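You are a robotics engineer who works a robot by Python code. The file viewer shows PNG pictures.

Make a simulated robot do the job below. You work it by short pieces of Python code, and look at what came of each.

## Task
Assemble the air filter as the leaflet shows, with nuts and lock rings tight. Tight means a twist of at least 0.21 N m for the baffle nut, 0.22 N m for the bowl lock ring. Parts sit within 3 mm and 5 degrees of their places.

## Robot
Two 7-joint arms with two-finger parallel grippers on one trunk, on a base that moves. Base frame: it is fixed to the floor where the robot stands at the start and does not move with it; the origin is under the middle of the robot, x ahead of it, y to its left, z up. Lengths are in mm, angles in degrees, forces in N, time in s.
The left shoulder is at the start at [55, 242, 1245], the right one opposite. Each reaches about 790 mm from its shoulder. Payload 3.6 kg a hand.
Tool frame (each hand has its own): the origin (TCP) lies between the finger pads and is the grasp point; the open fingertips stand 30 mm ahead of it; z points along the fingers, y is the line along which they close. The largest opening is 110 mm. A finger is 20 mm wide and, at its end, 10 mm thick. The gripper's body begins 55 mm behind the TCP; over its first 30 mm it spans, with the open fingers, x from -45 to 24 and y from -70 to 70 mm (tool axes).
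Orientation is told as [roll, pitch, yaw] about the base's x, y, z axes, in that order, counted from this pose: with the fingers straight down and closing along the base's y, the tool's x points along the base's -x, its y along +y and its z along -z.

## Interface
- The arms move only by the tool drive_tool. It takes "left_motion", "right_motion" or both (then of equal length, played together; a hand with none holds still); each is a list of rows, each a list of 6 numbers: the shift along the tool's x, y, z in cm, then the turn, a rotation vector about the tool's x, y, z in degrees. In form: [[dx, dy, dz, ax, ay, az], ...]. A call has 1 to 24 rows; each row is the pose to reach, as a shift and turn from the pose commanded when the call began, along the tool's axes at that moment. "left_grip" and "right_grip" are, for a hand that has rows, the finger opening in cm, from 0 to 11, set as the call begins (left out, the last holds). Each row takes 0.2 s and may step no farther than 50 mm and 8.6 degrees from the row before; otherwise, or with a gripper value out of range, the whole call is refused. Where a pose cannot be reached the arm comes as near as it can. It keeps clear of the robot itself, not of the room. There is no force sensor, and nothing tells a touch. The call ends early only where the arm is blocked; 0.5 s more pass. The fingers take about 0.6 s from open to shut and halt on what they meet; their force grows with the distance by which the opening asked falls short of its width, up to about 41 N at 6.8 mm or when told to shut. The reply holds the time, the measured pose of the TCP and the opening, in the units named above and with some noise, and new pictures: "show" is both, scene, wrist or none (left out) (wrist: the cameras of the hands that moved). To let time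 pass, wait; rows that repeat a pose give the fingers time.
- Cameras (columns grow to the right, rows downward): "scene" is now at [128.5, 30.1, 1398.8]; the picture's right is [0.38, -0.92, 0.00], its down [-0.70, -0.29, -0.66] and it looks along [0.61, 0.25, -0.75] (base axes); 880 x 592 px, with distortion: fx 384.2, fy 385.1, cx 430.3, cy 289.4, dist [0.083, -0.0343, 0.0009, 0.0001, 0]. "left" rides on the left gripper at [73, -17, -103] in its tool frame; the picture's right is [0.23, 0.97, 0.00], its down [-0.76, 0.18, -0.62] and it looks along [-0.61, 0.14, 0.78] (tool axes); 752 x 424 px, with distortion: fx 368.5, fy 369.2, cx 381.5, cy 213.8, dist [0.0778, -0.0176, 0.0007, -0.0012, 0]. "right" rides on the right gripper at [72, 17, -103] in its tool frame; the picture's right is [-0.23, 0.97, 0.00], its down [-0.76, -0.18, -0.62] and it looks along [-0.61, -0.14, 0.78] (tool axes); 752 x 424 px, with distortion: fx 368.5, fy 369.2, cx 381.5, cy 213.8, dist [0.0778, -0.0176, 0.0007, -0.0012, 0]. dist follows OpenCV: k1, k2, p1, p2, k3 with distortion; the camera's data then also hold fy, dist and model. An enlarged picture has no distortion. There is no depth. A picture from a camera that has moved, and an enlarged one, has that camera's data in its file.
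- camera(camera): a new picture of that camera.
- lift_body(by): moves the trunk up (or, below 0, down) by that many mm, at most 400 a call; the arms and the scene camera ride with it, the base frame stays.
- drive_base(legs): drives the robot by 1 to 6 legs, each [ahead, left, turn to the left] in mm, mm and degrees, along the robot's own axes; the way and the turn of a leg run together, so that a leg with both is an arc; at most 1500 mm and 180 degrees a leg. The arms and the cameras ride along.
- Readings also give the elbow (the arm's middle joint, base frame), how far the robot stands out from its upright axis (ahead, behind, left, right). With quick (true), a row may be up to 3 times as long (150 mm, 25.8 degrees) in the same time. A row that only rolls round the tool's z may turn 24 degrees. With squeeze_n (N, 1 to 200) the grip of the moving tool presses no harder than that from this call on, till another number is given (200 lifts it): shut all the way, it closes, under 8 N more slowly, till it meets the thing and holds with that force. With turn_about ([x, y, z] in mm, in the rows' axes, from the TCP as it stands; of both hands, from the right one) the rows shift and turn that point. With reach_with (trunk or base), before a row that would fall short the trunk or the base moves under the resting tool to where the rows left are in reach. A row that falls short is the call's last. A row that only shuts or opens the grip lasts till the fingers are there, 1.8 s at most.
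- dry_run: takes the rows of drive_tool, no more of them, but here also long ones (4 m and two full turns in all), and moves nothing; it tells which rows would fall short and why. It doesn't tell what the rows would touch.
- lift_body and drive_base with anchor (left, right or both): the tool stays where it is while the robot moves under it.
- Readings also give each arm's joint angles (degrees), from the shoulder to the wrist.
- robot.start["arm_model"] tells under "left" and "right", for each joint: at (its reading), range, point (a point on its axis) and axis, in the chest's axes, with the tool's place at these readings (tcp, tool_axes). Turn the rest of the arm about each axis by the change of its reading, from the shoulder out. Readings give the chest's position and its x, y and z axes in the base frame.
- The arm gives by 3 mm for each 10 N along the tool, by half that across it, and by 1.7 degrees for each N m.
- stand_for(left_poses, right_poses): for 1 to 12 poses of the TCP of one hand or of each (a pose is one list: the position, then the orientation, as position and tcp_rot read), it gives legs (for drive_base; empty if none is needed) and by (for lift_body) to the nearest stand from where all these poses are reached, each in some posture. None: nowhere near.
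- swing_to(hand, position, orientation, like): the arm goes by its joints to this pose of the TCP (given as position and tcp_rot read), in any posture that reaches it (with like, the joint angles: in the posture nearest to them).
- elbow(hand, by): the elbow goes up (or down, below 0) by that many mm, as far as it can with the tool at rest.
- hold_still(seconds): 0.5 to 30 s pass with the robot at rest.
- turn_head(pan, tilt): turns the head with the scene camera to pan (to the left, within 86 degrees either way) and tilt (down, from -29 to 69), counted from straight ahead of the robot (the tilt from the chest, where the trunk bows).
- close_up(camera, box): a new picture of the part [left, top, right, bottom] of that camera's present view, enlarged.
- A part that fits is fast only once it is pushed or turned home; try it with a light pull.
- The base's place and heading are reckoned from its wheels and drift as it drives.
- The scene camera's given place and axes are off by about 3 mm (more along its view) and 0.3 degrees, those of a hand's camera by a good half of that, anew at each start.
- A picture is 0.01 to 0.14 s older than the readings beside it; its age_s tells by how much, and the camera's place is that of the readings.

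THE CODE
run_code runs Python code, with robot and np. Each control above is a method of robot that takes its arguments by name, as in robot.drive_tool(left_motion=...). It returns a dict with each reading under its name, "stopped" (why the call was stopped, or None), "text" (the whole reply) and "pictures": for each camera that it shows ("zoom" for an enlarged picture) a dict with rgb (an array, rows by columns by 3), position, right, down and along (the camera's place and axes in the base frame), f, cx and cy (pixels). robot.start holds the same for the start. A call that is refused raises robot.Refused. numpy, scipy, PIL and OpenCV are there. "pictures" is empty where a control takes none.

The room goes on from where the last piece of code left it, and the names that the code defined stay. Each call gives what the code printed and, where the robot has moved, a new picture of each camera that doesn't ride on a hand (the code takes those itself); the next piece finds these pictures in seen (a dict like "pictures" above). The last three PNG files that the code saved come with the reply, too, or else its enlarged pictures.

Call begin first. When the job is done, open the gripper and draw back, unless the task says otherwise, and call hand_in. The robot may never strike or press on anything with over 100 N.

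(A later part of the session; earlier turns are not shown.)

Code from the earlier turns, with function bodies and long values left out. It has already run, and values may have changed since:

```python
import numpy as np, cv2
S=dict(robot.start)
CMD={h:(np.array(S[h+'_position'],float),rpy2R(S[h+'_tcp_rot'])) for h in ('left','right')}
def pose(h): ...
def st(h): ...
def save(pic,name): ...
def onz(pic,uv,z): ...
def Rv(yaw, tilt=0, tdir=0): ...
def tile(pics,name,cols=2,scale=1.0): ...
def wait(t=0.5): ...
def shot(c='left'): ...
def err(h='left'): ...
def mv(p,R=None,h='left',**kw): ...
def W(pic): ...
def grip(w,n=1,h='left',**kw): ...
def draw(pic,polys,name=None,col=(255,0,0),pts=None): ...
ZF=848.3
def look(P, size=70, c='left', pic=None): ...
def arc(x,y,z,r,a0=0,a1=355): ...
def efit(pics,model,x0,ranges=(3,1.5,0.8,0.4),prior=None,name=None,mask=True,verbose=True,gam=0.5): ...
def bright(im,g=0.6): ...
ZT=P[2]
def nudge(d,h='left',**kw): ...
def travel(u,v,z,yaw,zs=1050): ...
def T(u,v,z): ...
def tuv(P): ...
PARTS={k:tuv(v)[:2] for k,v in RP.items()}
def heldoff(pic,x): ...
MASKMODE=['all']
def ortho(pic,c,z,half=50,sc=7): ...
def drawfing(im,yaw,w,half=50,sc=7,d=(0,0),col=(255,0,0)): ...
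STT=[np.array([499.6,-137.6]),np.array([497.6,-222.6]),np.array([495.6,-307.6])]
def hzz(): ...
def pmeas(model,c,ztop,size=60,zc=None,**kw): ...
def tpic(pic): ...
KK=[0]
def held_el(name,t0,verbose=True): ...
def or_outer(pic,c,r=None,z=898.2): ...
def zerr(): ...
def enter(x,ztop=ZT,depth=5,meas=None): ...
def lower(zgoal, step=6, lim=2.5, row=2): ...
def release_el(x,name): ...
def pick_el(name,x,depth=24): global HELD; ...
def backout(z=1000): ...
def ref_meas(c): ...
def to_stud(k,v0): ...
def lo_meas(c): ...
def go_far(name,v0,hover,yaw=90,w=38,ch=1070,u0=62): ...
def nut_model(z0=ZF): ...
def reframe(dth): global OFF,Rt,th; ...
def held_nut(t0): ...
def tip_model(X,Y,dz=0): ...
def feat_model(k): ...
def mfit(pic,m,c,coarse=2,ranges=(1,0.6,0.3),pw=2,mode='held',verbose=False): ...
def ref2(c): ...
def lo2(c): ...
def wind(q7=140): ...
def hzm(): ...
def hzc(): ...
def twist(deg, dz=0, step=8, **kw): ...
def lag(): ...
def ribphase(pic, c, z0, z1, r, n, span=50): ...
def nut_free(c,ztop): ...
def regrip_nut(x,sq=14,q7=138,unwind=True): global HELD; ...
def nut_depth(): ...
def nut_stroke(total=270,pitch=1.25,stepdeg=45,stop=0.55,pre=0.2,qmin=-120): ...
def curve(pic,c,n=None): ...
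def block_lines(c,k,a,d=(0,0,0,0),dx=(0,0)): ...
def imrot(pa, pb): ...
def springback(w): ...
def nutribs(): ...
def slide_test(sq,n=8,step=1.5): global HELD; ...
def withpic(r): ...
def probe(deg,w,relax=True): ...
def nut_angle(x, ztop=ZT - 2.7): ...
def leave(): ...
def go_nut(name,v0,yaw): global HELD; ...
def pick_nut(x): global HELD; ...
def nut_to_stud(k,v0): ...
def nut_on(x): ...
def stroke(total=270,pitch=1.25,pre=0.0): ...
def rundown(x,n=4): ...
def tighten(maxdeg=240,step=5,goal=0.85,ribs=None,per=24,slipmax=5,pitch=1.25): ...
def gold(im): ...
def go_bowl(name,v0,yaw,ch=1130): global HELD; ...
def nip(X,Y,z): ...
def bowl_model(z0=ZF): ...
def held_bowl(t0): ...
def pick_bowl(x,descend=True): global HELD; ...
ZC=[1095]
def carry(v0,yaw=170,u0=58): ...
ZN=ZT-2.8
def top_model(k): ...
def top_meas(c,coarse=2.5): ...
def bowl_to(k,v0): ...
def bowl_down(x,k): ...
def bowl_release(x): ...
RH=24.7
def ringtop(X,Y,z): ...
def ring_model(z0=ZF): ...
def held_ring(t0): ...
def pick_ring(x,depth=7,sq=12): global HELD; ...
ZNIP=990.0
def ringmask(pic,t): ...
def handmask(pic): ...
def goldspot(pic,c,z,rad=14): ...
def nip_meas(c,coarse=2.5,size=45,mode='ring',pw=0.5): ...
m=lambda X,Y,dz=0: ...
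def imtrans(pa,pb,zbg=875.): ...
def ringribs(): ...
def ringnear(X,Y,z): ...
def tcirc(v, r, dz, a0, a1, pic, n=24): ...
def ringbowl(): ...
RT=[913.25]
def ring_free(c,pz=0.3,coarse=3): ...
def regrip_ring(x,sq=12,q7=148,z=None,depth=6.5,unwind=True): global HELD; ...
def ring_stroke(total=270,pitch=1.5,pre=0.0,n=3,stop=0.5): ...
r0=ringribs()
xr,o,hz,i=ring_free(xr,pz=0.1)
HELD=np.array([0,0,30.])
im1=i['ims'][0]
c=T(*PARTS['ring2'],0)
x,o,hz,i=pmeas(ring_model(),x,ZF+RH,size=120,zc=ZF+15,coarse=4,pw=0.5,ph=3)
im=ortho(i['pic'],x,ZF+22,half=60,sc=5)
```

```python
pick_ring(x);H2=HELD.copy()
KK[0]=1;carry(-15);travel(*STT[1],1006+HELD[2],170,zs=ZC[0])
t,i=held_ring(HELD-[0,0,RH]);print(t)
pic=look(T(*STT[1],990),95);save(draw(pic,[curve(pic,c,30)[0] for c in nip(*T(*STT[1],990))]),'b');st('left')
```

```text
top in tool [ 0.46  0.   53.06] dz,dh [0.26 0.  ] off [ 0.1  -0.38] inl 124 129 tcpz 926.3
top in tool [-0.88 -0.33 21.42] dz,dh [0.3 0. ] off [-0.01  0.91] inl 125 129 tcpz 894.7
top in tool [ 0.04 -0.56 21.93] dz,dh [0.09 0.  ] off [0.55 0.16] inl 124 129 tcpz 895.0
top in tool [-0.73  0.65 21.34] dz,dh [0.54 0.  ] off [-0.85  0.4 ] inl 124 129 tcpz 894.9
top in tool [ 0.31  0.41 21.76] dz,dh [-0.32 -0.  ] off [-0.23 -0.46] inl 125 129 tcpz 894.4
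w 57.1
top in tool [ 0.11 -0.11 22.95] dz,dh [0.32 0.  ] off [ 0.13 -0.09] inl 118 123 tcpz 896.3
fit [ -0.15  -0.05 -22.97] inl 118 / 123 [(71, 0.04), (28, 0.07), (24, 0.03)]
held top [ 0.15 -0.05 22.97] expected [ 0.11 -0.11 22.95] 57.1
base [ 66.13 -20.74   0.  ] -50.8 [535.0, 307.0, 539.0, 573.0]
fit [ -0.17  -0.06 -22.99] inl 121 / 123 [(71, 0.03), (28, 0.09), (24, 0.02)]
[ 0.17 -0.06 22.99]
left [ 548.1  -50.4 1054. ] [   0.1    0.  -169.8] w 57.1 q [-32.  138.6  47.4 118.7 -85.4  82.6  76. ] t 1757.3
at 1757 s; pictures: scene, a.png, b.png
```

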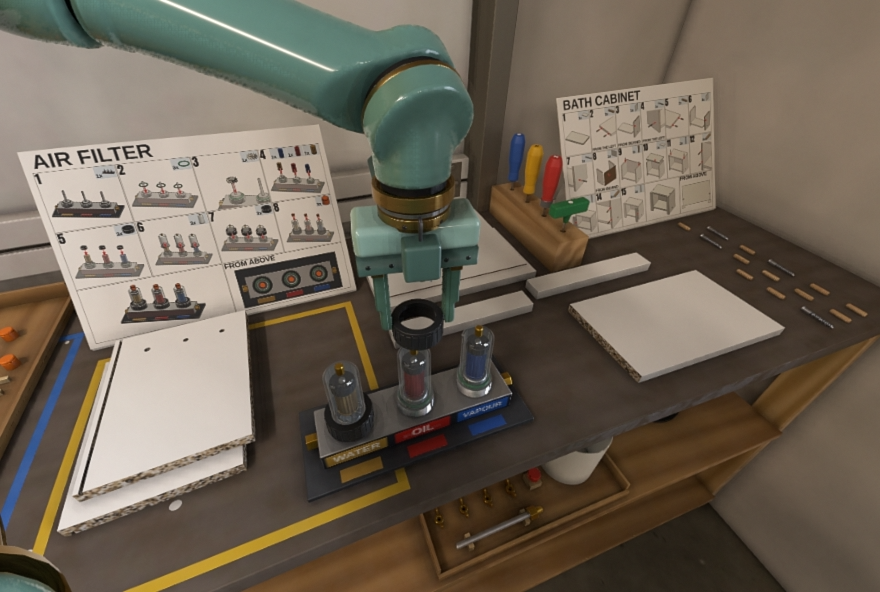

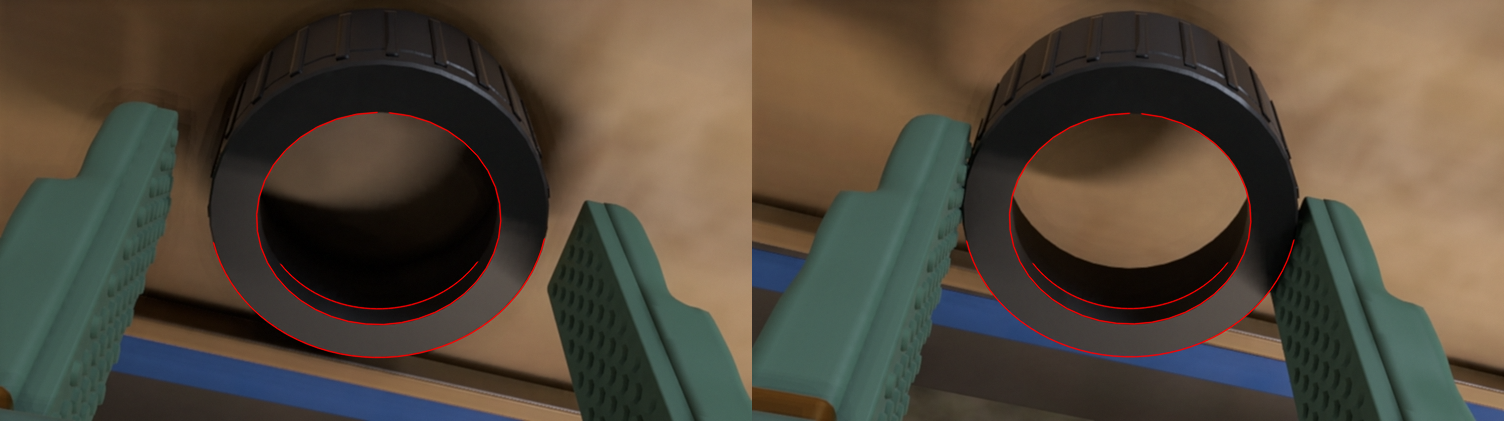

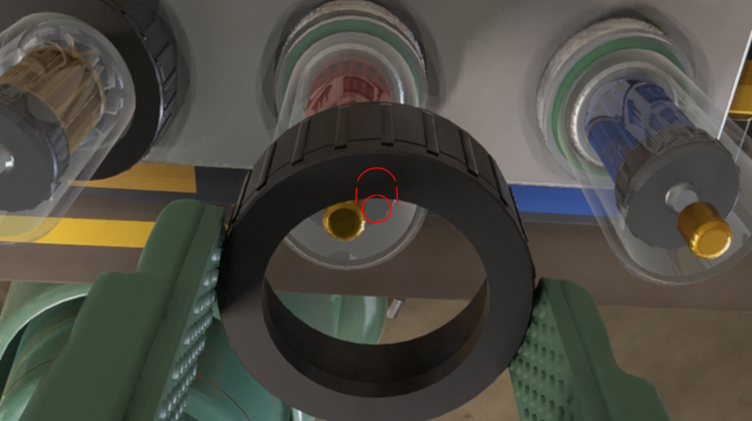

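```python
def nutm(X,Y,dz=0): return arc(X,Y,ZT+dz,2.9,-110,110)+arc(X,Y,ZN-0.5+dz,14.09,100,150)+arc(X,Y,ZN-0.5+dz,14.09,210,260)+arc(X,Y,ZN+dz,4.3,-85,85)+arc(X,Y,ZN+dz,13.63,-80,80)
def both(c,size=48):
    pic=look(np.r_[c[:2],975],size)
    m1=lambda X,Y,dz=0: nip(X,Y,ZNIP+dz)+arc(X,Y,ZNIP-1.5+dz,4.65,-80,80)
    a,ia=mfit(pic,m1,c,coarse=2.5,pw=1,mode='ring',ranges=(0.8,0.5,0.3))
    MASKMODE[0]='body'
    b,ib=mfit(pic,nutm,a,coarse=2.0,pw=1,mode='ring',ranges=(0.7,0.4,0.3))
    oa,hz=heldoff(pic,a);ob,_=heldoff(pic,b)
    print('nip',a[:2],'off',oa,ia['inl'],'| stud',b[:2],'off',ob,ib['inl'],ib['n'],'hz',round(hz,1),'err',err()[:3])
    im=draw(ia['ims'][0],[],None);im=np.where((ib['ims'][0]!=pic['rgb']).any(2)[...,None],ib['ims'][0],im)
    return a,oa,b,ob,hz,im
c=onz(pic,np.array([[344,221.]]),989.5)[0];print(c,c-T(*STT[1],990))
o,hz=heldoff(pic,c);nudge(o);nudge([0,0,994-hz],step=5);wait()
x,o,hz,i=nip_meas(c,size=60);nudge(o*0.8);nudge([0,0,981-hz],step=4);wait()
a,oa,b,ob,hz,im1=both(x);nudge(oa*0.8);assert lower(961.5,step=7,row=3)
a,oa,b,ob,hz,im2=both(a);tile([im1,im2],'a')
```

```text
[543.34 -44.73 989.5 ] [-5.79  5.34 -0.5 ]
nip off [-1.97 -0.82] hz 993.3 dz -0.1 inl 63 140 [0.36, 0.11, 0.1, 0.15, 0.12] err [-0.54 -0.43 -0.41]
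nip [543.51 -44.86] off [0.61 0.62] 115 | stud [543.36 -44.26] off [0.46 1.21] 27 38 hz 982.3 err [ 0.14 -0.98  1.29]
nip [543.5  -43.98] off [1.34 0.53] 136 | stud [543.32 -43.35] off [1.15 1.16] 80 102 hz 960.3 err [-1.35  0.83 -1.57]
at 1766 s; pictures: scene, a.png
```

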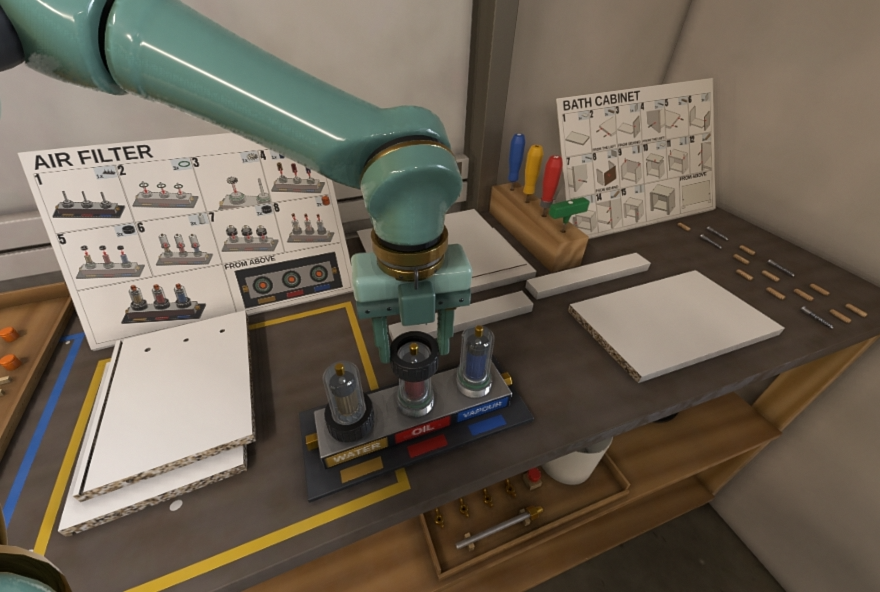

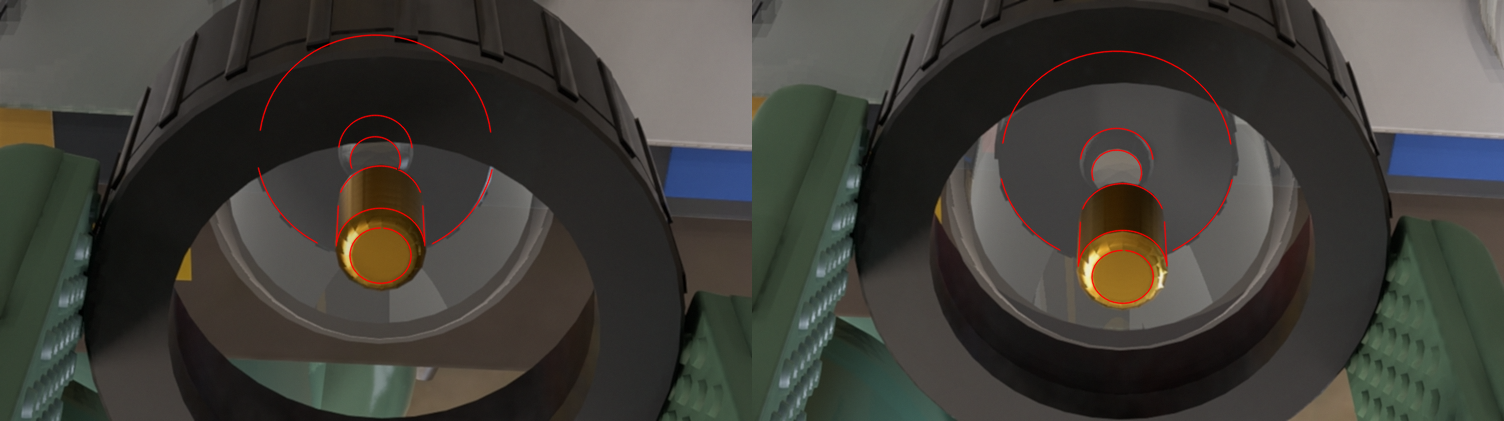

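```python
def ring_slide(a):
    for k in range(6):
        a,oa,b,ob,hz,im=both(a);o=0.7*oa+0.3*ob
        if np.linalg.norm(o)<0.45: break
        nudge(o*0.8);wait()
    assert lower(951,step=2.7,lim=2.0,row=1.3)
    ims=[]
    for z in (940,928,917,911):
        a,oa,b,ob,hz,im=both(a);assert np.linalg.norm(ob)<3
        nudge(ob*0.6);assert lower(z,step=6,row=3,lim=2.4)
    for k in range(4):
        a,oa,b,ob,hz,im=both(a)
        if np.linalg.norm(ob)<0.5: break
        nudge(ob*0.7);wait()
    return a,b,im
a,b,im=ring_slide(a);save(im,'a');save(look(np.r_[b[:2],915],70,'scene'),'b')
```

```text
nip [543.5  -43.97] off [1.34 0.53] 129 | stud [543.33 -43.34] off [1.16 1.16] 81 101 hz 960.3 err [-1.35  0.83 -1.57]
nip [543.1  -44.87] off [ 0.84 -0.19] 133 | stud [542.95 -44.25] off [0.69 0.43] 75 103 hz 961.0 err [-2.18 -0.05 -0.47]
nip [543.22 -44.59] off [-0.46  0.11] 126 | stud [543.05 -43.94] off [-0.63  0.75] 77 105 hz 961.3 err [-0.91 -0.04 -0.37]
nip [543.17 -44.58] off [-0.46  0.12] 123 | stud [542.98 -43.95] off [-0.65  0.75] 82 105 hz 961.3 err [-0.5  -0.28 -0.37]
nip [542.91 -44.9 ] off [ 0.02 -0.65] 129 | stud [542.76 -44.27] off [-0.13 -0.02] 75 106 hz 960.9 err [-1.49  0.37 -1.07]
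nip [543.6  -45.41] off [-0.74 -0.47] 126 | stud [543.5  -44.74] off [-0.84  0.21] 70 102 hz 962.1 err [ 1.02 -0.26  0.73]
nip [545.26 -44.72] off [-0.22  0.09] 133 | stud [544.84 -44.21] off [-0.64  0.6 ] 86 129 hz 950.8 err [ 2.34 -0.05  0.23]
nip [543.73 -44.38] off [ 0.39 -0.44] 125 | stud [543.2  -44.01] off [-0.14 -0.07] 71 114 hz 939.2 err [0.02 0.09 0.03]
nip [543.01 -45.14] off [-0.11 -0.73] 129 | stud [542.46 -44.71] off [-0.66 -0.3 ] 71 108 hz 929.2 err [-0.39 -0.17  1.03]
nip [543.06 -44.31] off [ 0.98 -0.21] 94 | stud [542.28 -43.99] off [0.2  0.11] 29 43 hz 916.8 err [-0.8   0.01 -0.57]
nip [542.98 -44.27] off [ 0.32 -0.51] 95 | stud [541.96 -44.01] off [-0.7  -0.24] 32 51 hz 912.3 err [-0.01  1.34  0.83]
nip [543.6  -44.44] off [1.24 0.04] 114 | stud [542.81 -44.07] off [0.45 0.41] 33 47 hz 912.1 err [ 0.08 -0.09  2.03]
nip [543.59 -44.39] off [ 1.24 -0.01] 107 | stud [542.79 -44.02] off [0.44 0.36] 34 46 hz 912.1 err [-0.24 -0.27  1.93]
nip [543.61 -44.37] off [1.26 0.01] 97 | stud [542.75 -44.03] off [0.4  0.35] 32 46 hz 912.1 err [-0.55 -0.52  1.93]
at 1791 s; pictures: scene, a.png, b.png
```

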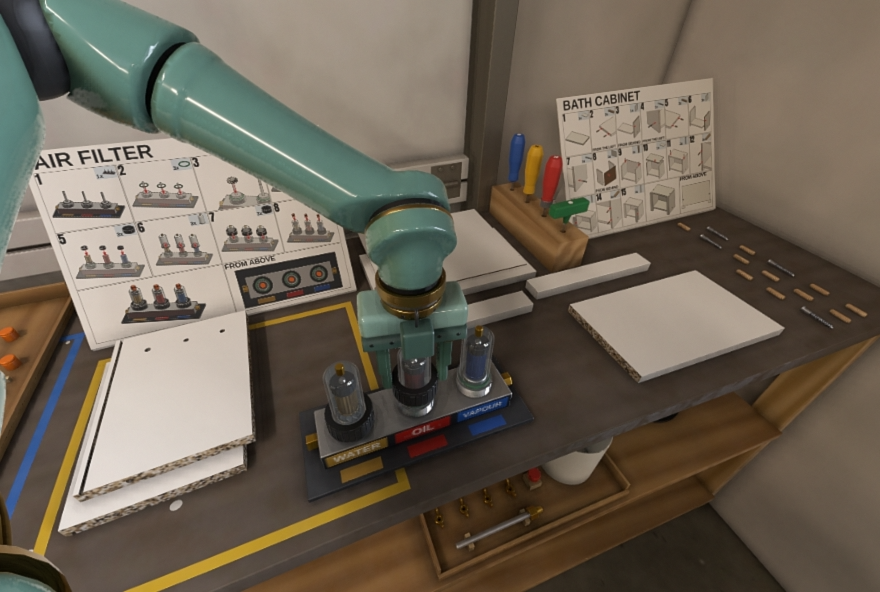

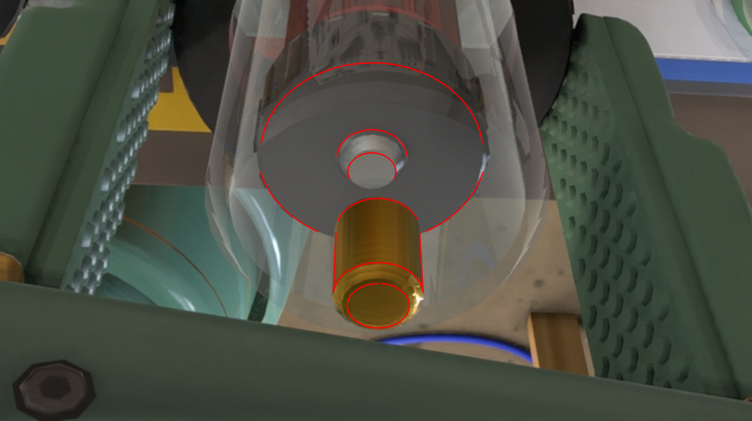

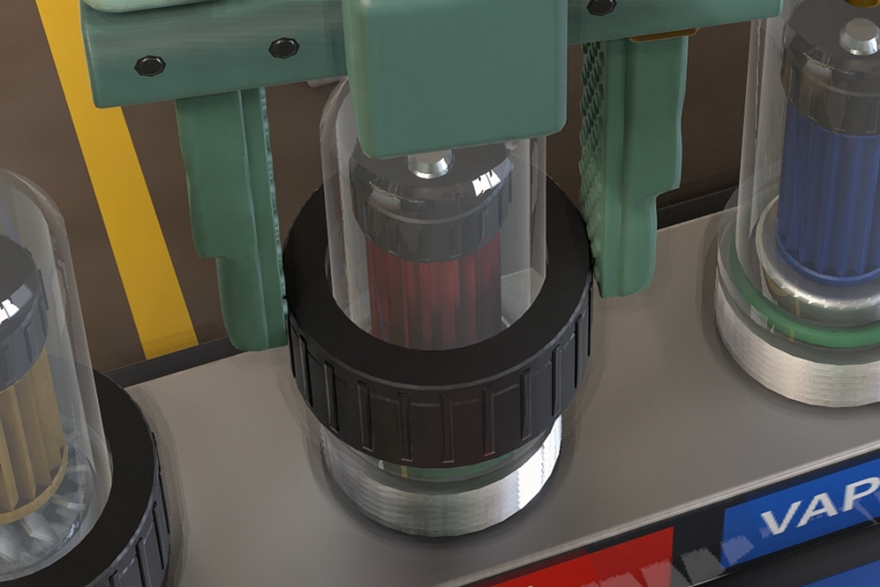

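```python
def ring_in_tool():
    p,R=pose('left');pic=look(p+R@np.array([5,0,33.]),75);q=tpic(pic)
    v,i=efit([q],lambda v:ringnear(*v),[-HELD[0],HELD[1],-HELD[2]+RH],ranges=(1.2,0.6,0.3),verbose=False);return np.array([-v[0],v[1],-v[2]]),i
def ring_land(b):
    assert lower(904,step=4,row=2,lim=2.6);E=[]
    while True:
        nudge([0,0,-1.5]);wait();q=W(shot());P=q['tp']+q['tR']@HELD;e=P[2]-hzc();E.append(P[:2]-b[:2]);print(round(hzc(),1),round(P[2],1),P[:2]-b[:2])
        if len(E)==4:
            d=np.mean(E,0);print('mean off',d)
            if np.linalg.norm(d)>0.5: nudge(-d)
        if e>2.6 or (e>1.7 and hzc()<889.5) or hzc()<887.6: break
    t,i=ring_in_tool();print('ring in tool',t,i['inl'],i['n'],HELD-[0,0,RH]);return i
t,i=ring_in_tool();print('ring in tool',t,i['inl'],i['n'])
i=ring_land(np.array([542.7,-44.1]));save(bright(i['ims'][0]),'a');save(look(np.r_[b[:2],905],70,'scene'),'b')
```

```text
ring in tool [ 0.34 -0.08 22.76] 78 97
902.5 902.9 [ 0.5  -0.58]
901.0 902.1 [0.91 0.32]
899.5 900.3 [ 1.49 -0.39]
898.0 897.8 [ 0.23 -0.33]
mean off [ 0.78 -0.25]
896.5 896.5 [-1.82  1.29]
895.0 894.9 [-1.51  2.22]
893.5 894.3 [-0.52  0.58]
892.0 891.9 [-0.63  0.55]
890.5 891.0 [-0.73  0.31]
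889.0 890.2 [-0.96 -0.02]
887.5 889.4 [ 0.42 -0.34]
ring in tool [ 0.67 -0.11 23.01] 76 96 [ 0.15 -0.05 22.97]
at 1804 s; pictures: scene, a.png, b.png
```

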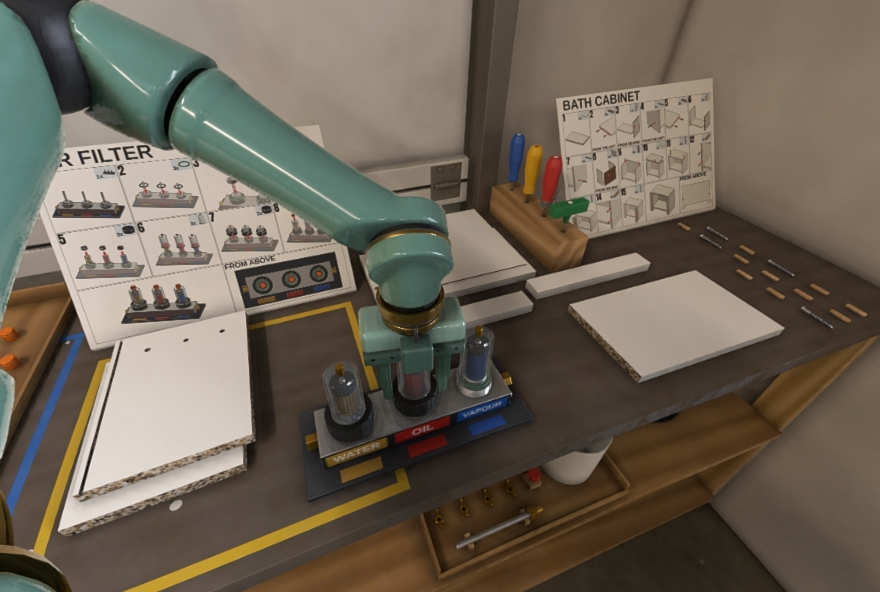

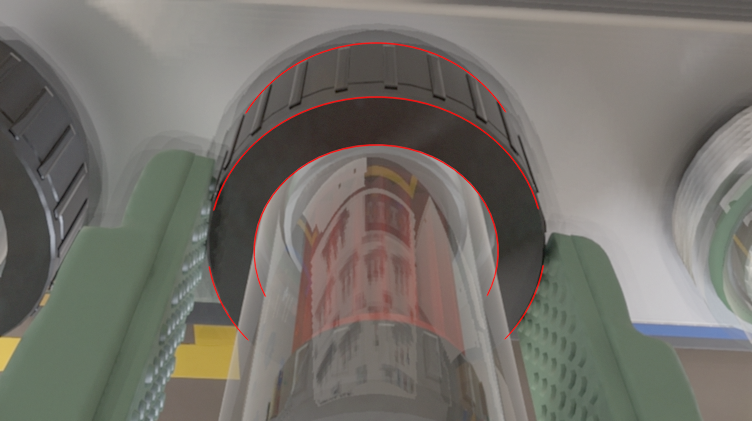

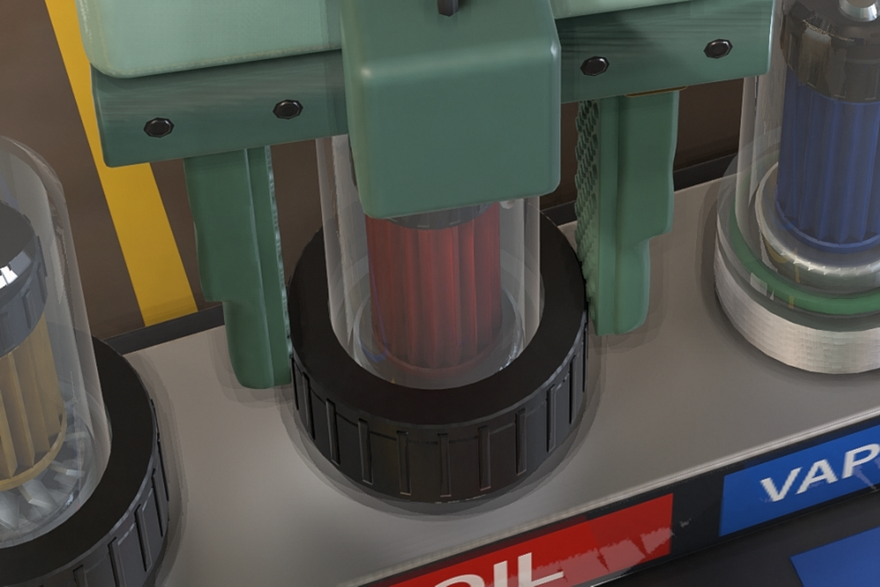

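```python
RT[0]=914.0
ring_stroke(total=200,pitch=1.5,n=4)
xr,o,hz,i=ring_free(np.r_[542.7,-44.1,0],pz=0.1);RT[0]=xr[2]
for s_ in range(2):
    xr=regrip_ring(xr,z=max(936.3,RT[0]+24.5),sq=14)
    hit=ring_stroke(total=270,pitch=1.5,pre=0.6 if s_==0 else 0,n=6,stop=0.5)
    xr,o,hz,i=ring_free(xr,pz=0.1);RT[0]=xr[2]
    if hit: break
save(bright(i['ims'][0]),'a')
```

```text
lag -0.1 hz 889.4 cmd 887.8 [ 1.51 -0.98] slip 0.1 q7 41.1 w 56.9
 lag 0.05 hz 888.7 cmd 887.8 [ 1.52 -0.62] slip -0.3 q7 -8.6 w 56.9
 lag -0.28 hz 888.0 cmd 887.8 [ 1.64 -0.55] slip -0.7 q7 -59.0 w 56.9
 lag -0.33 hz 887.4 cmd 887.8 [ 2.21 -0.93] slip 0.1 q7 -108.8 w 56.9
  ring [543.82 -44.3  912.51] in tool [ 0.57 -0.12 22.58] inl 76 96 tcpz 935.1
  ring [542.99 -43.65 913.33] in tool [-0.28  0.5  24.57] inl 78 105 tcpz 937.9
  ring [542.74 -44.07 913.22] in tool [ 0.3   0.64 24.68] inl 79 103 tcpz 937.9
  ring [542.73 -44.   913.26] in tool [ 0.34  0.54 24.64] inl 75 103 tcpz 937.9
  ring [542.4  -43.16 912.92] in tool [ 0.44  0.09 24.11] inl 77 104 tcpz 937.0
  ring [543.53 -43.54 912.4 ] in tool [ 0.36 -0.2  23.21] inl 68 96 tcpz 935.6
w 56.7
 lag -0.1 hz 887.9 cmd 888.3 [ 0.58 -0.19] slip 0.7 q7 99.9 w 56.4
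 lag -0.15 hz 888.4 cmd 888.1 [ 0.9 -0.9] slip 0.8 q7 55.4 w 56.4
 lag -0.3 hz 888.1 cmd 887.9 [ 0.79 -1.16] slip 1.5 q7 10.9 w 56.4
 lag -0.24 hz 888.1 cmd 887.7 [ 0.36 -1.4 ] slip 0.9 q7 -33.5 w 56.4
 lag -0.28 hz 887.4 cmd 887.6 [ 0.18 -1.  ] slip 1.3 q7 -78.4 w 56.6
 lag 0.1 hz 887.3 cmd 887.6 [ 0.26 -0.82] slip 1.8 q7 -123.2 w 56.3
  ring [543.58 -44.14 911.66] in tool [ 0.25 -0.13 23.6 ] inl 76 96 tcpz 935.3
  ring [543.15 -43.28 911.82] in tool [-0.53 -0.78 24.21] inl 72 105 tcpz 936.0
  ring [543.86 -44.17 912.02] in tool [ 0.44  0.12 24.39] inl 76 105 tcpz 936.4
  ring [543.85 -44.16 912.06] in tool [ 0.07 -0.14 24.42] inl 69 96 tcpz 936.5
w 56.3
 lag -0.01 hz 886.4 cmd 887.0 [ 0.85 -0.75] slip -0.3 q7 101.7 w 56.2
 lag -0.38 hz 886.3 cmd 886.8 [ 0.86 -0.06] slip -0.2 q7 56.8 w 56.2
 lag 0.07 hz 886.1 cmd 886.6 [ 0.82 -0.67] slip 1.5 q7 12.3 w 55.9
 lag -0.3 hz 885.5 cmd 886.4 [0.16 0.58] slip 1.1 q7 -32.6 w 55.9
 lag -0.06 hz 885.1 cmd 886.4 [ 1.1 -0.4] slip 2.0 q7 -76.8 w 55.9
 lag -0.17 hz 886.0 cmd 886.4 [-0.1  -0.34] slip 5.8 q7 -122.0 w 55.3
  ring [542.85 -43.96 910.02] in tool [-0.55 -0.12 25.06] inl 71 95 tcpz 935.1
at 1850 s; pictures: scene, a.png
```

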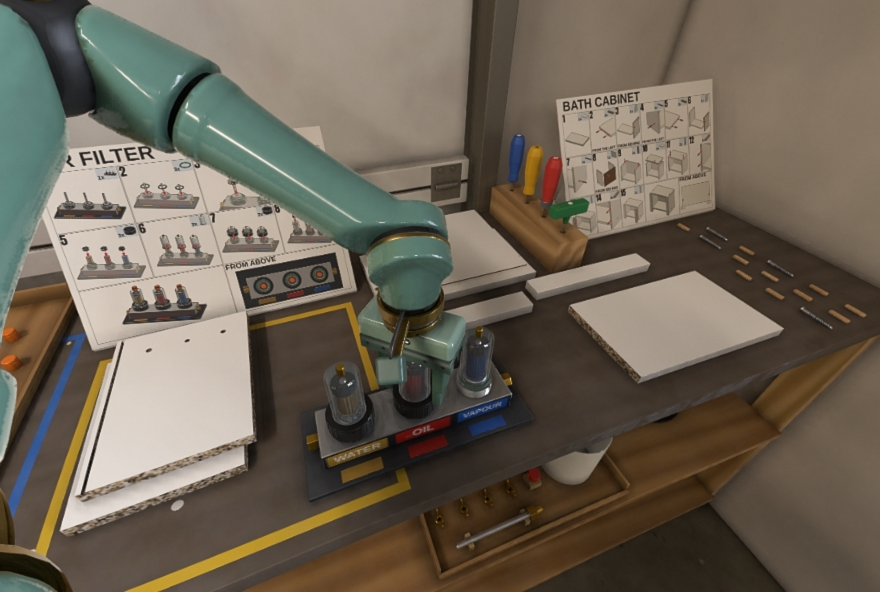

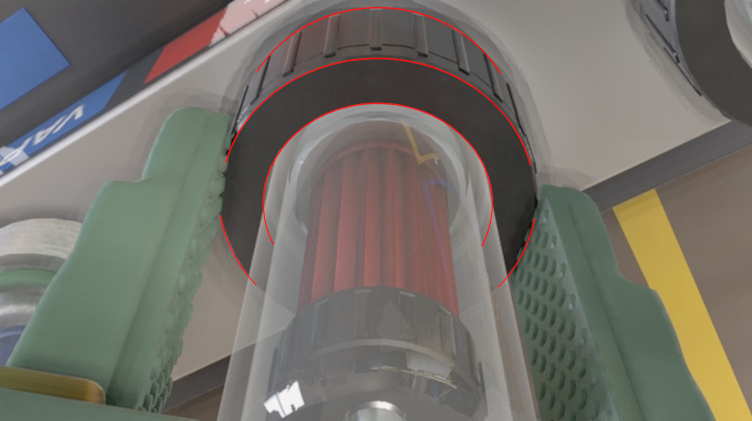

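```python
RT[0]=910.3
for s_ in range(2):
    xr=regrip_ring(xr,z=935.8,sq=20)
    hit=ring_stroke(total=270,pitch=1.5,n=9 if s_==0 else 18,stop=0.35 if s_==0 else 0.5)
    xr,o,hz,i=ring_free(xr,pz=0.1);RT[0]=xr[2]
    if hit: break
save(bright(i['ims'][0]),'a')
```

```text
ring [543.01 -44.04 910.61] in tool [-0.4   0.39 25.63] inl 76 105 tcpz 936.2
  ring [543.35 -44.11 909.59] in tool [ 0.78 -0.45 24.83] inl 71 105 tcpz 934.4
  ring [543.56 -42.77 910.55] in tool [-0.73  0.34 24.24] inl 74 105 tcpz 934.8
  ring [543.35 -43.37 909.51] in tool [ 0.48 -0.5  24.42] inl 73 106 tcpz 933.9
  ring [542.55 -43.66 910.4 ] in tool [-0.12  0.38 25.22] inl 72 105 tcpz 935.6
  ring [543.28 -43.95 910.31] in tool [ 0.04 -0.18 24.76] inl 72 96 tcpz 935.1
w 55.2
 lag -0.05 hz 885.5 cmd 886.2 [ 1.75 -1.48] slip 0.1 q7 116.4 w 55.2
 lag 0.17 hz 885.5 cmd 886.1 [ 1.38 -1.28] slip -0.1 q7 87.1 w 55.2
 lag -0.09 hz 885.1 cmd 886.0 [ 1.76 -1.6 ] slip -0.2 q7 57.2 w 55.2
 lag 0.06 hz 885.0 cmd 886.0 [ 1.53 -1.88] slip 0.6 q7 27.9 w 55.2
 lag -0.2 hz 884.3 cmd 886.0 [ 1.06 -0.63] slip 0.2 q7 -1.7 w 55.2
 lag -0.24 hz 884.6 cmd 886.0 [ 1.05 -1.59] slip -0.2 q7 -31.6 w 55.2
 lag 0.04 hz 884.2 cmd 886.0 [ 0.75 -1.34] slip -0.3 q7 -61.0 w 55.2
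 lag 0.05 hz 884.1 cmd 886.0 [ 1.05 -0.72] slip 0.7 q7 -91.1 w 55.2
 lag -0.12 hz 884.2 cmd 886.0 [ 1.12 -0.98] slip 0.3 q7 -121.5 w 55.2
  ring [543.32 -44.15 908.44] in tool [-0.07 -0.15 25.22] inl 77 97 tcpz 933.7
  ring [542.85 -44.13 908.09] in tool [-0.23  0.23 27.24] inl 73 106 tcpz 935.3
  ring [542.85 -44.08 908.3 ] in tool [-0.32 -0.18 27.01] inl 69 96 tcpz 935.3
w 54.9
 lag -0.02 hz 883.4 cmd 884.0 [ 0.58 -0.36] slip 0.1 q7 130.5 w 54.9
 lag 0.08 hz 883.9 cmd 884.0 [ 1.61 -0.02] slip 0.2 q7 116.0 w 54.9
 lag 0.04 hz 883.9 cmd 883.9 [ 1.02 -0.11] slip 0.1 q7 101.1 w 54.9
 lag 0.08 hz 883.5 cmd 883.8 [ 0.72 -0.92] slip 0.2 q7 86.8 w 54.9
 lag 0.41 hz 883.7 cmd 883.8 [ 0.39 -0.2 ] slip 0.4 q7 72.3 w 54.9
 lag 0.53 hz 883.7 cmd 883.8 [0.68 0.15] slip 0.4 q7 57.5 w 54.9
  ring [542.81 -43.29 907.71] in tool [-0.14 -0.12 27.67] inl 68 94 tcpz 935.4
at 1884 s; pictures: scene, a.png
```

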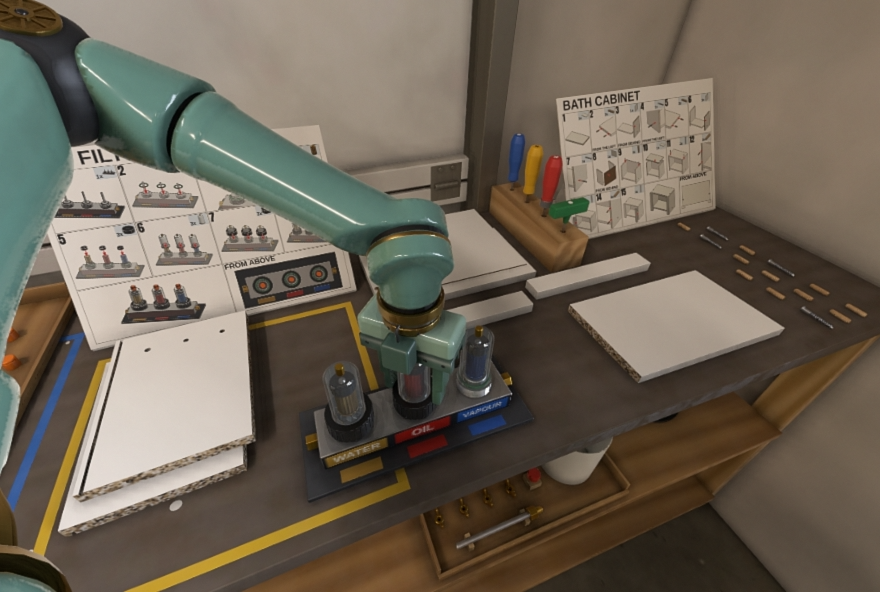

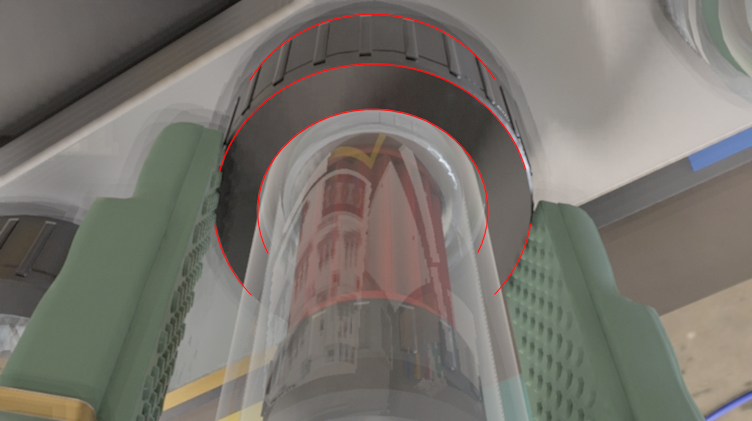

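```python
def ring_finish(goal=0.62,nmax=8):
    r0=ringribs();L=[]
    for k in range(nmax):
        twist(5,0);l=lag();r=ringribs();L.append(l[0]);sl=(r-r0+7.5)%15-7.5;print('lag',round(l[0],2),round(l[1],1),l[2],'slip',round(sl,1),S['left_gripper_width'])
        if (len(L)>=3 and np.mean(L[-3:])>goal) or sl>4: break
    return probe(4,67,relax=False)
tq=ring_finish()
RT[0]=908.1;xr,o,hz,i=ring_free(xr,pz=0.1);save(bright(i['ims'][0]),'a')
```

```text
lag 0.48 883.7 [0.79 0.22] slip 0.3 54.9
lag 0.47 883.4 [ 1.11 -0.15] slip 0.4 54.9
lag 0.91 883.5 [0.78 0.66] slip 0.7 54.9
lag 1.01 883.6 [0.91 0.58] slip 0.8 54.9
step 4 call s 0.4 turned -1.93 later [] after release -1.03 -> N m 0.61
  ring [543.97 -43.42 906.87] in tool [ 0.46 -1.48 27.88] inl 64 106 tcpz 934.7
at 1888 s; pictures: scene, a.png
```

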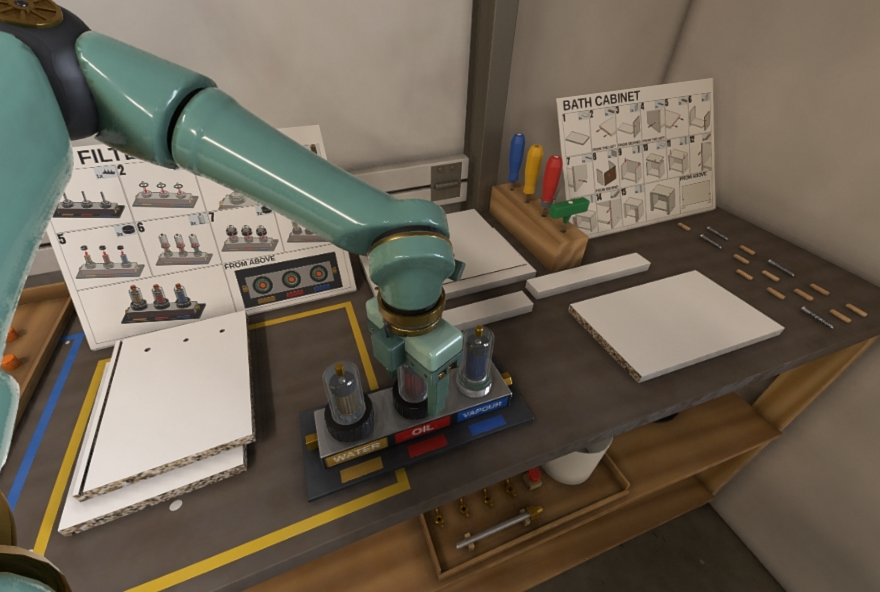

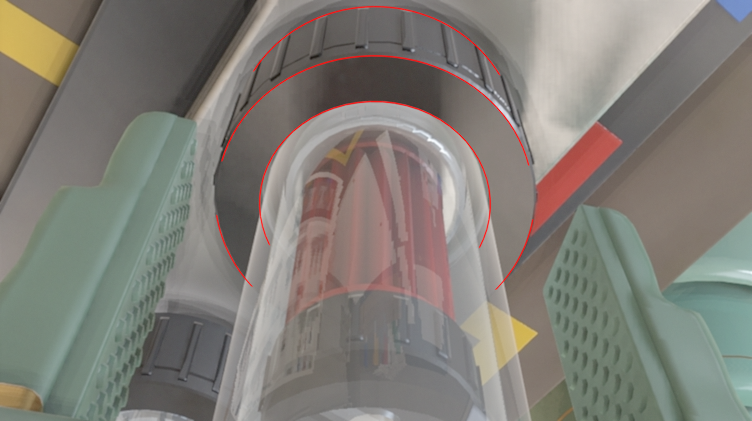

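```python
RT[0]=908.0;HELD=np.array([0,0,30.])
nudge([0,0,990-CMD['left'][0][2]],step=10);wait();v,i=ringbowl();im1=i['ims'][0]
leave();PARTS['ring3']=np.array([826.,582.])
go_far('ring3',640,945,yaw=100,w=70,ch=1100)
c=T(*PARTS['ring3'],0)
x,o,hz,i=pmeas(ring_model(),c,ZF+RH,size=120,zc=ZF+15,coarse=16,pw=0.5,ph=3);print(tuv(np.r_[x[:2],0]))
tile([bright(im1),bright(i['ims'][0]),shot()],'a')
```

```text
fit [542.88 -44.4  907.98 542.84 -44.34 989.85] inl 146 / 233 [(44, 0.27), (28, 0.08), (6, 0.26), (6, 0.07), (22, 0.21), (71, 0.05), (14, 0.17), (14, 0.07), (28, 0.06)]
nipple - ring [-0.05  0.05] 907.9815807852553 989.8523899762923
base [ 78.24 631.45   0.  ] -51.5 [555.0, 309.0, 556.0, 573.0]
left [579.1 818.2 945.8] [  0.2   0.  120.2] w 69.7 q [-24.9 122.4  13.3  74.7 -80.5  84.1 -59.1] t 1907.0
top in tool [-4.31  1.25 73.34] dz,dh [0.06 0.  ] off [-3.31  2.98] inl 116 129 tcpz 946.4
[823.29 585.55   0.  ]
at 1907 s; pictures: scene, a.png
```

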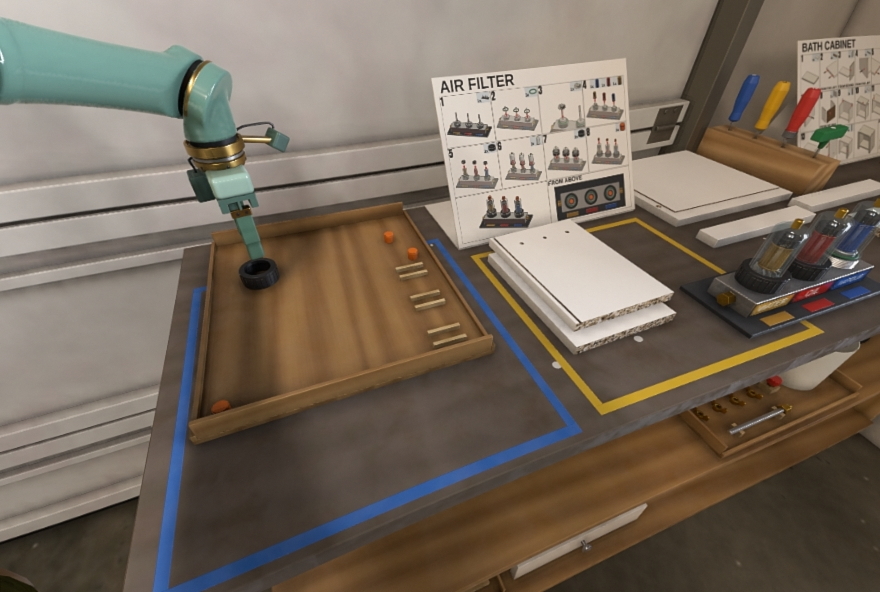

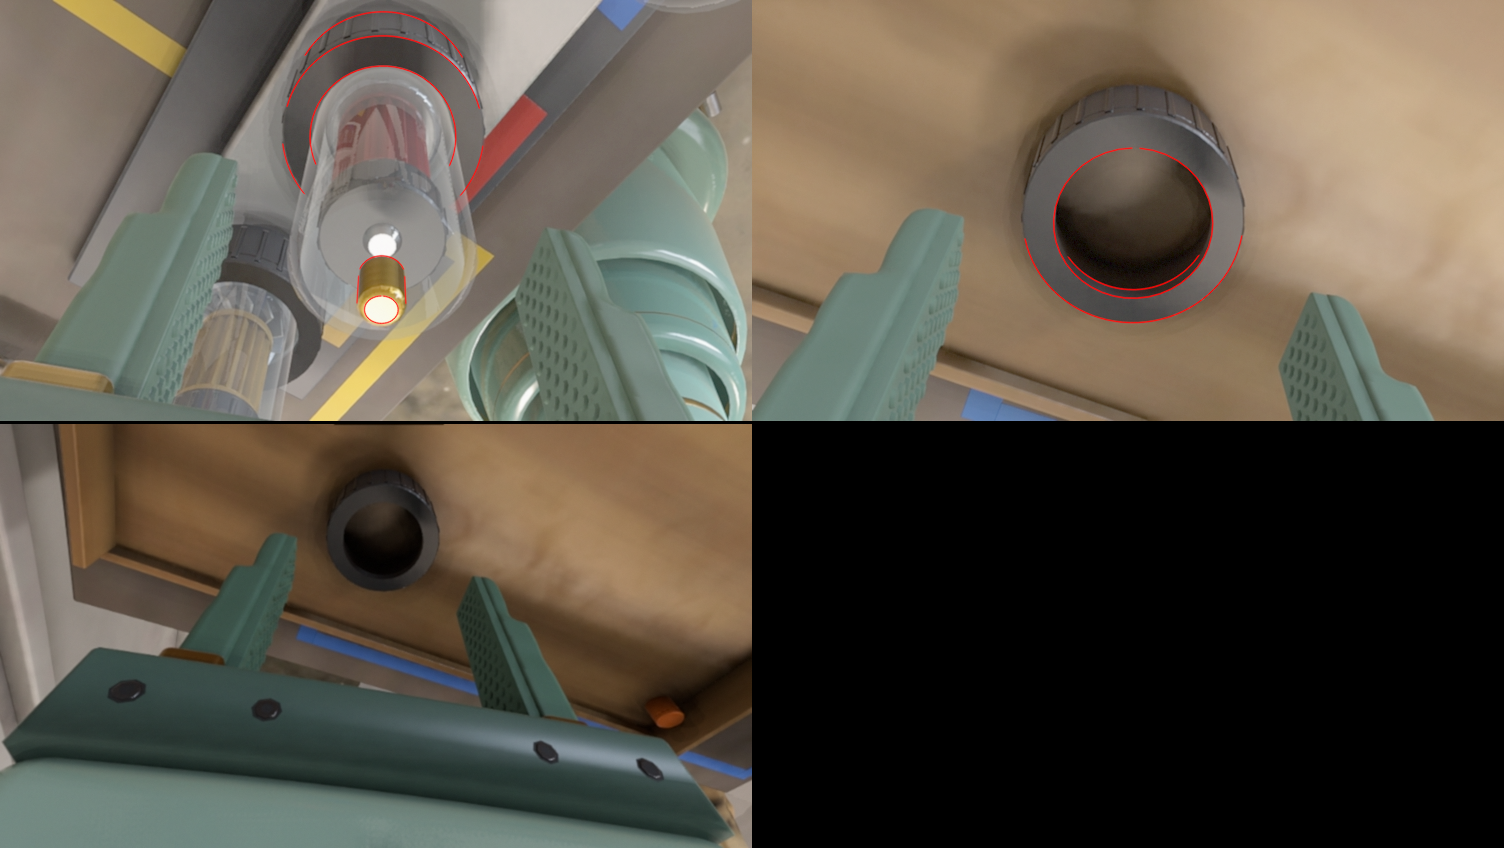

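```python
nudge(o);nudge([0,0,-18],step=10);wait()
pick_ring(x)
backout();KK[0]=2;carry(-100);travel(*STT[2],1006+HELD[2],170,zs=ZC[0])
t,i=held_ring(HELD-[0,0,RH]);print(t)
pic=look(T(*STT[2],990),95);save(draw(pic,[curve(pic,c,30)[0] for c in nip(*T(*STT[2],990))]),'b');st('left')
```

```text
top in tool [ 0.24  0.63 54.03] dz,dh [0.83 0.  ] off [-0.47 -0.57] inl 116 129 tcpz 927.9
top in tool [ 0.3  -1.5  23.73] dz,dh [-0.4 -0. ] off [1.46 0.51] inl 119 129 tcpz 896.3
top in tool [-0.69  1.34 23.78] dz,dh [0.74 0.  ] off [-1.49 -0.06] inl 124 129 tcpz 897.5
top in tool [ 0.85  0.41 24.2 ] dz,dh [0.09 0.  ] off [ 0.08 -0.93] inl 119 129 tcpz 897.3
top in tool [-0.46  0.2  23.57] dz,dh [-0.41 -0.  ] off [-0.39  0.31] inl 121 129 tcpz 896.2
w 56.3
top in tool [-1.07 -0.09 23.25] dz,dh [-0.36 -0.  ] off [-0.44  0.98] inl 113 123 tcpz 895.9
fit [  1.03  -0.08 -23.24] inl 118 / 122 [(71, 0.06), (27, 0.09), (24, 0.03)]
held top [-1.03 -0.08 23.24] expected [-1.07 -0.09 23.25] 56.3
base [  67.49 -117.02    0.  ] -51.0 [514.0, 317.0, 525.0, 570.0]
fit [  0.93  -0.12 -23.12] inl 117 / 122 [(71, 0.02), (28, 0.13), (23, 0.03)]
[-0.93 -0.12 23.12]
left [ 577.  -130.9 1053. ] [   0.2   -0.2 -169.6] w 56.3 q [-34.3 137.9  45.7 119.7 -86.5  79.9  77.5] t 1934.4
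at 1934 s; pictures: scene, a.png, b.png
```

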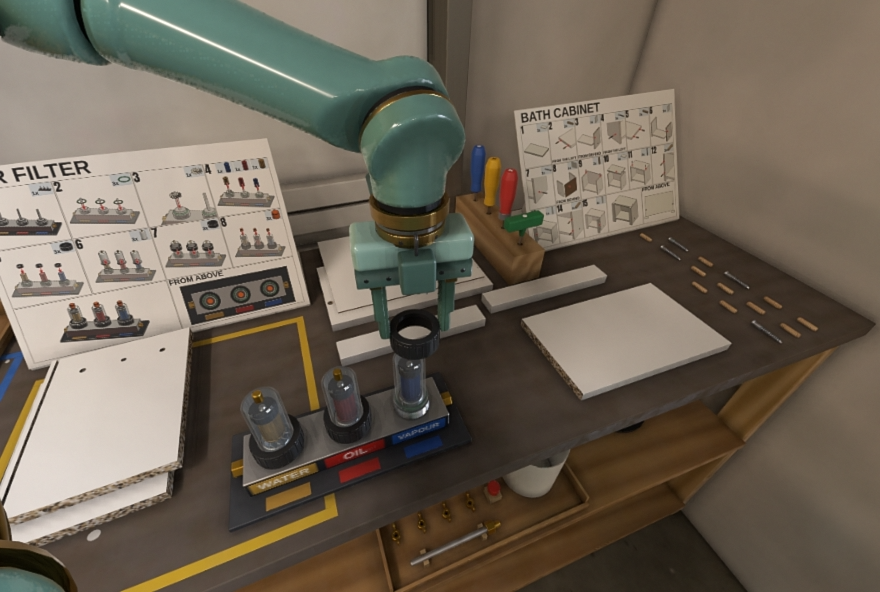

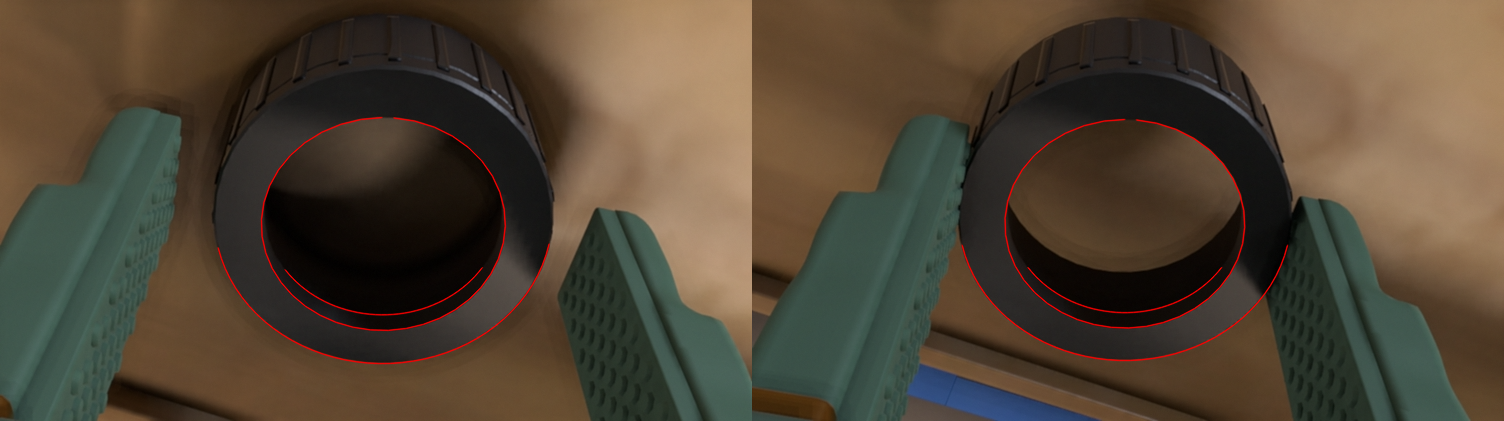

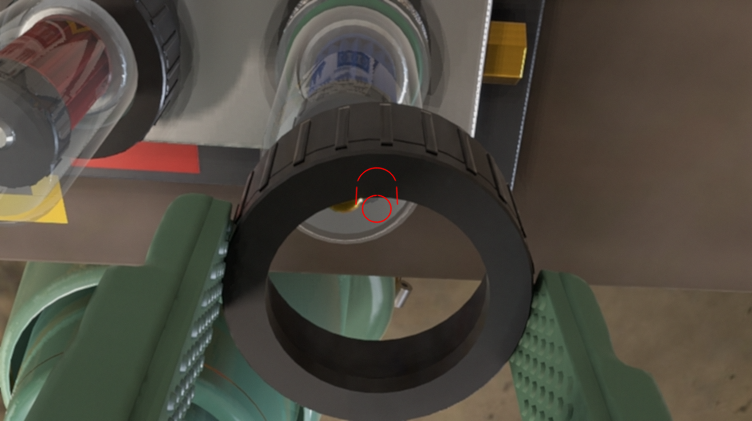

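```python
c=onz(pic,np.array([[343,192.]]),989.5)[0];print(c,c-T(*STT[2],990))
o,hz=heldoff(pic,c);nudge(o);nudge([0,0,994-hz],step=5);wait()
x,o,hz,i=nip_meas(c,size=60);im0=i['ims'][0];nudge(o*0.7);nudge([0,0,982-hz],step=4);wait()
a,oa,b,ob,hz,im1=both(x);assert np.linalg.norm(oa)<3;nudge(oa*0.8);assert lower(962,step=7,row=3)
a,oa,b,ob,hz,im2=both(a);tile([im0,im1,im2],'a')
```

```text
[ 576.98 -122.38  989.5 ] [ 0.4   8.15 -0.5 ]
nip off [-1.58  0.11] hz 995.9 dz 0.0 inl 39 116 [0.39, 0.16, 0.16, 0.32, 0.16] err [ 0.54 -0.85  0.62]
nip [ 575.95 -122.49] off [0.59 0.06] 117 | stud [ 575.85 -123.19] off [ 0.49 -0.64] 41 55 hz 981.0 err [ 0.25  0.27 -0.41]
nip [ 576.55 -123.  ] off [ 0.01 -0.94] 126 | stud [ 576.37 -123.77] off [-0.17 -1.71] 74 102 hz 962.7 err [0.68 0.22 0.36]
at 1943 s; pictures: scene, a.png
```

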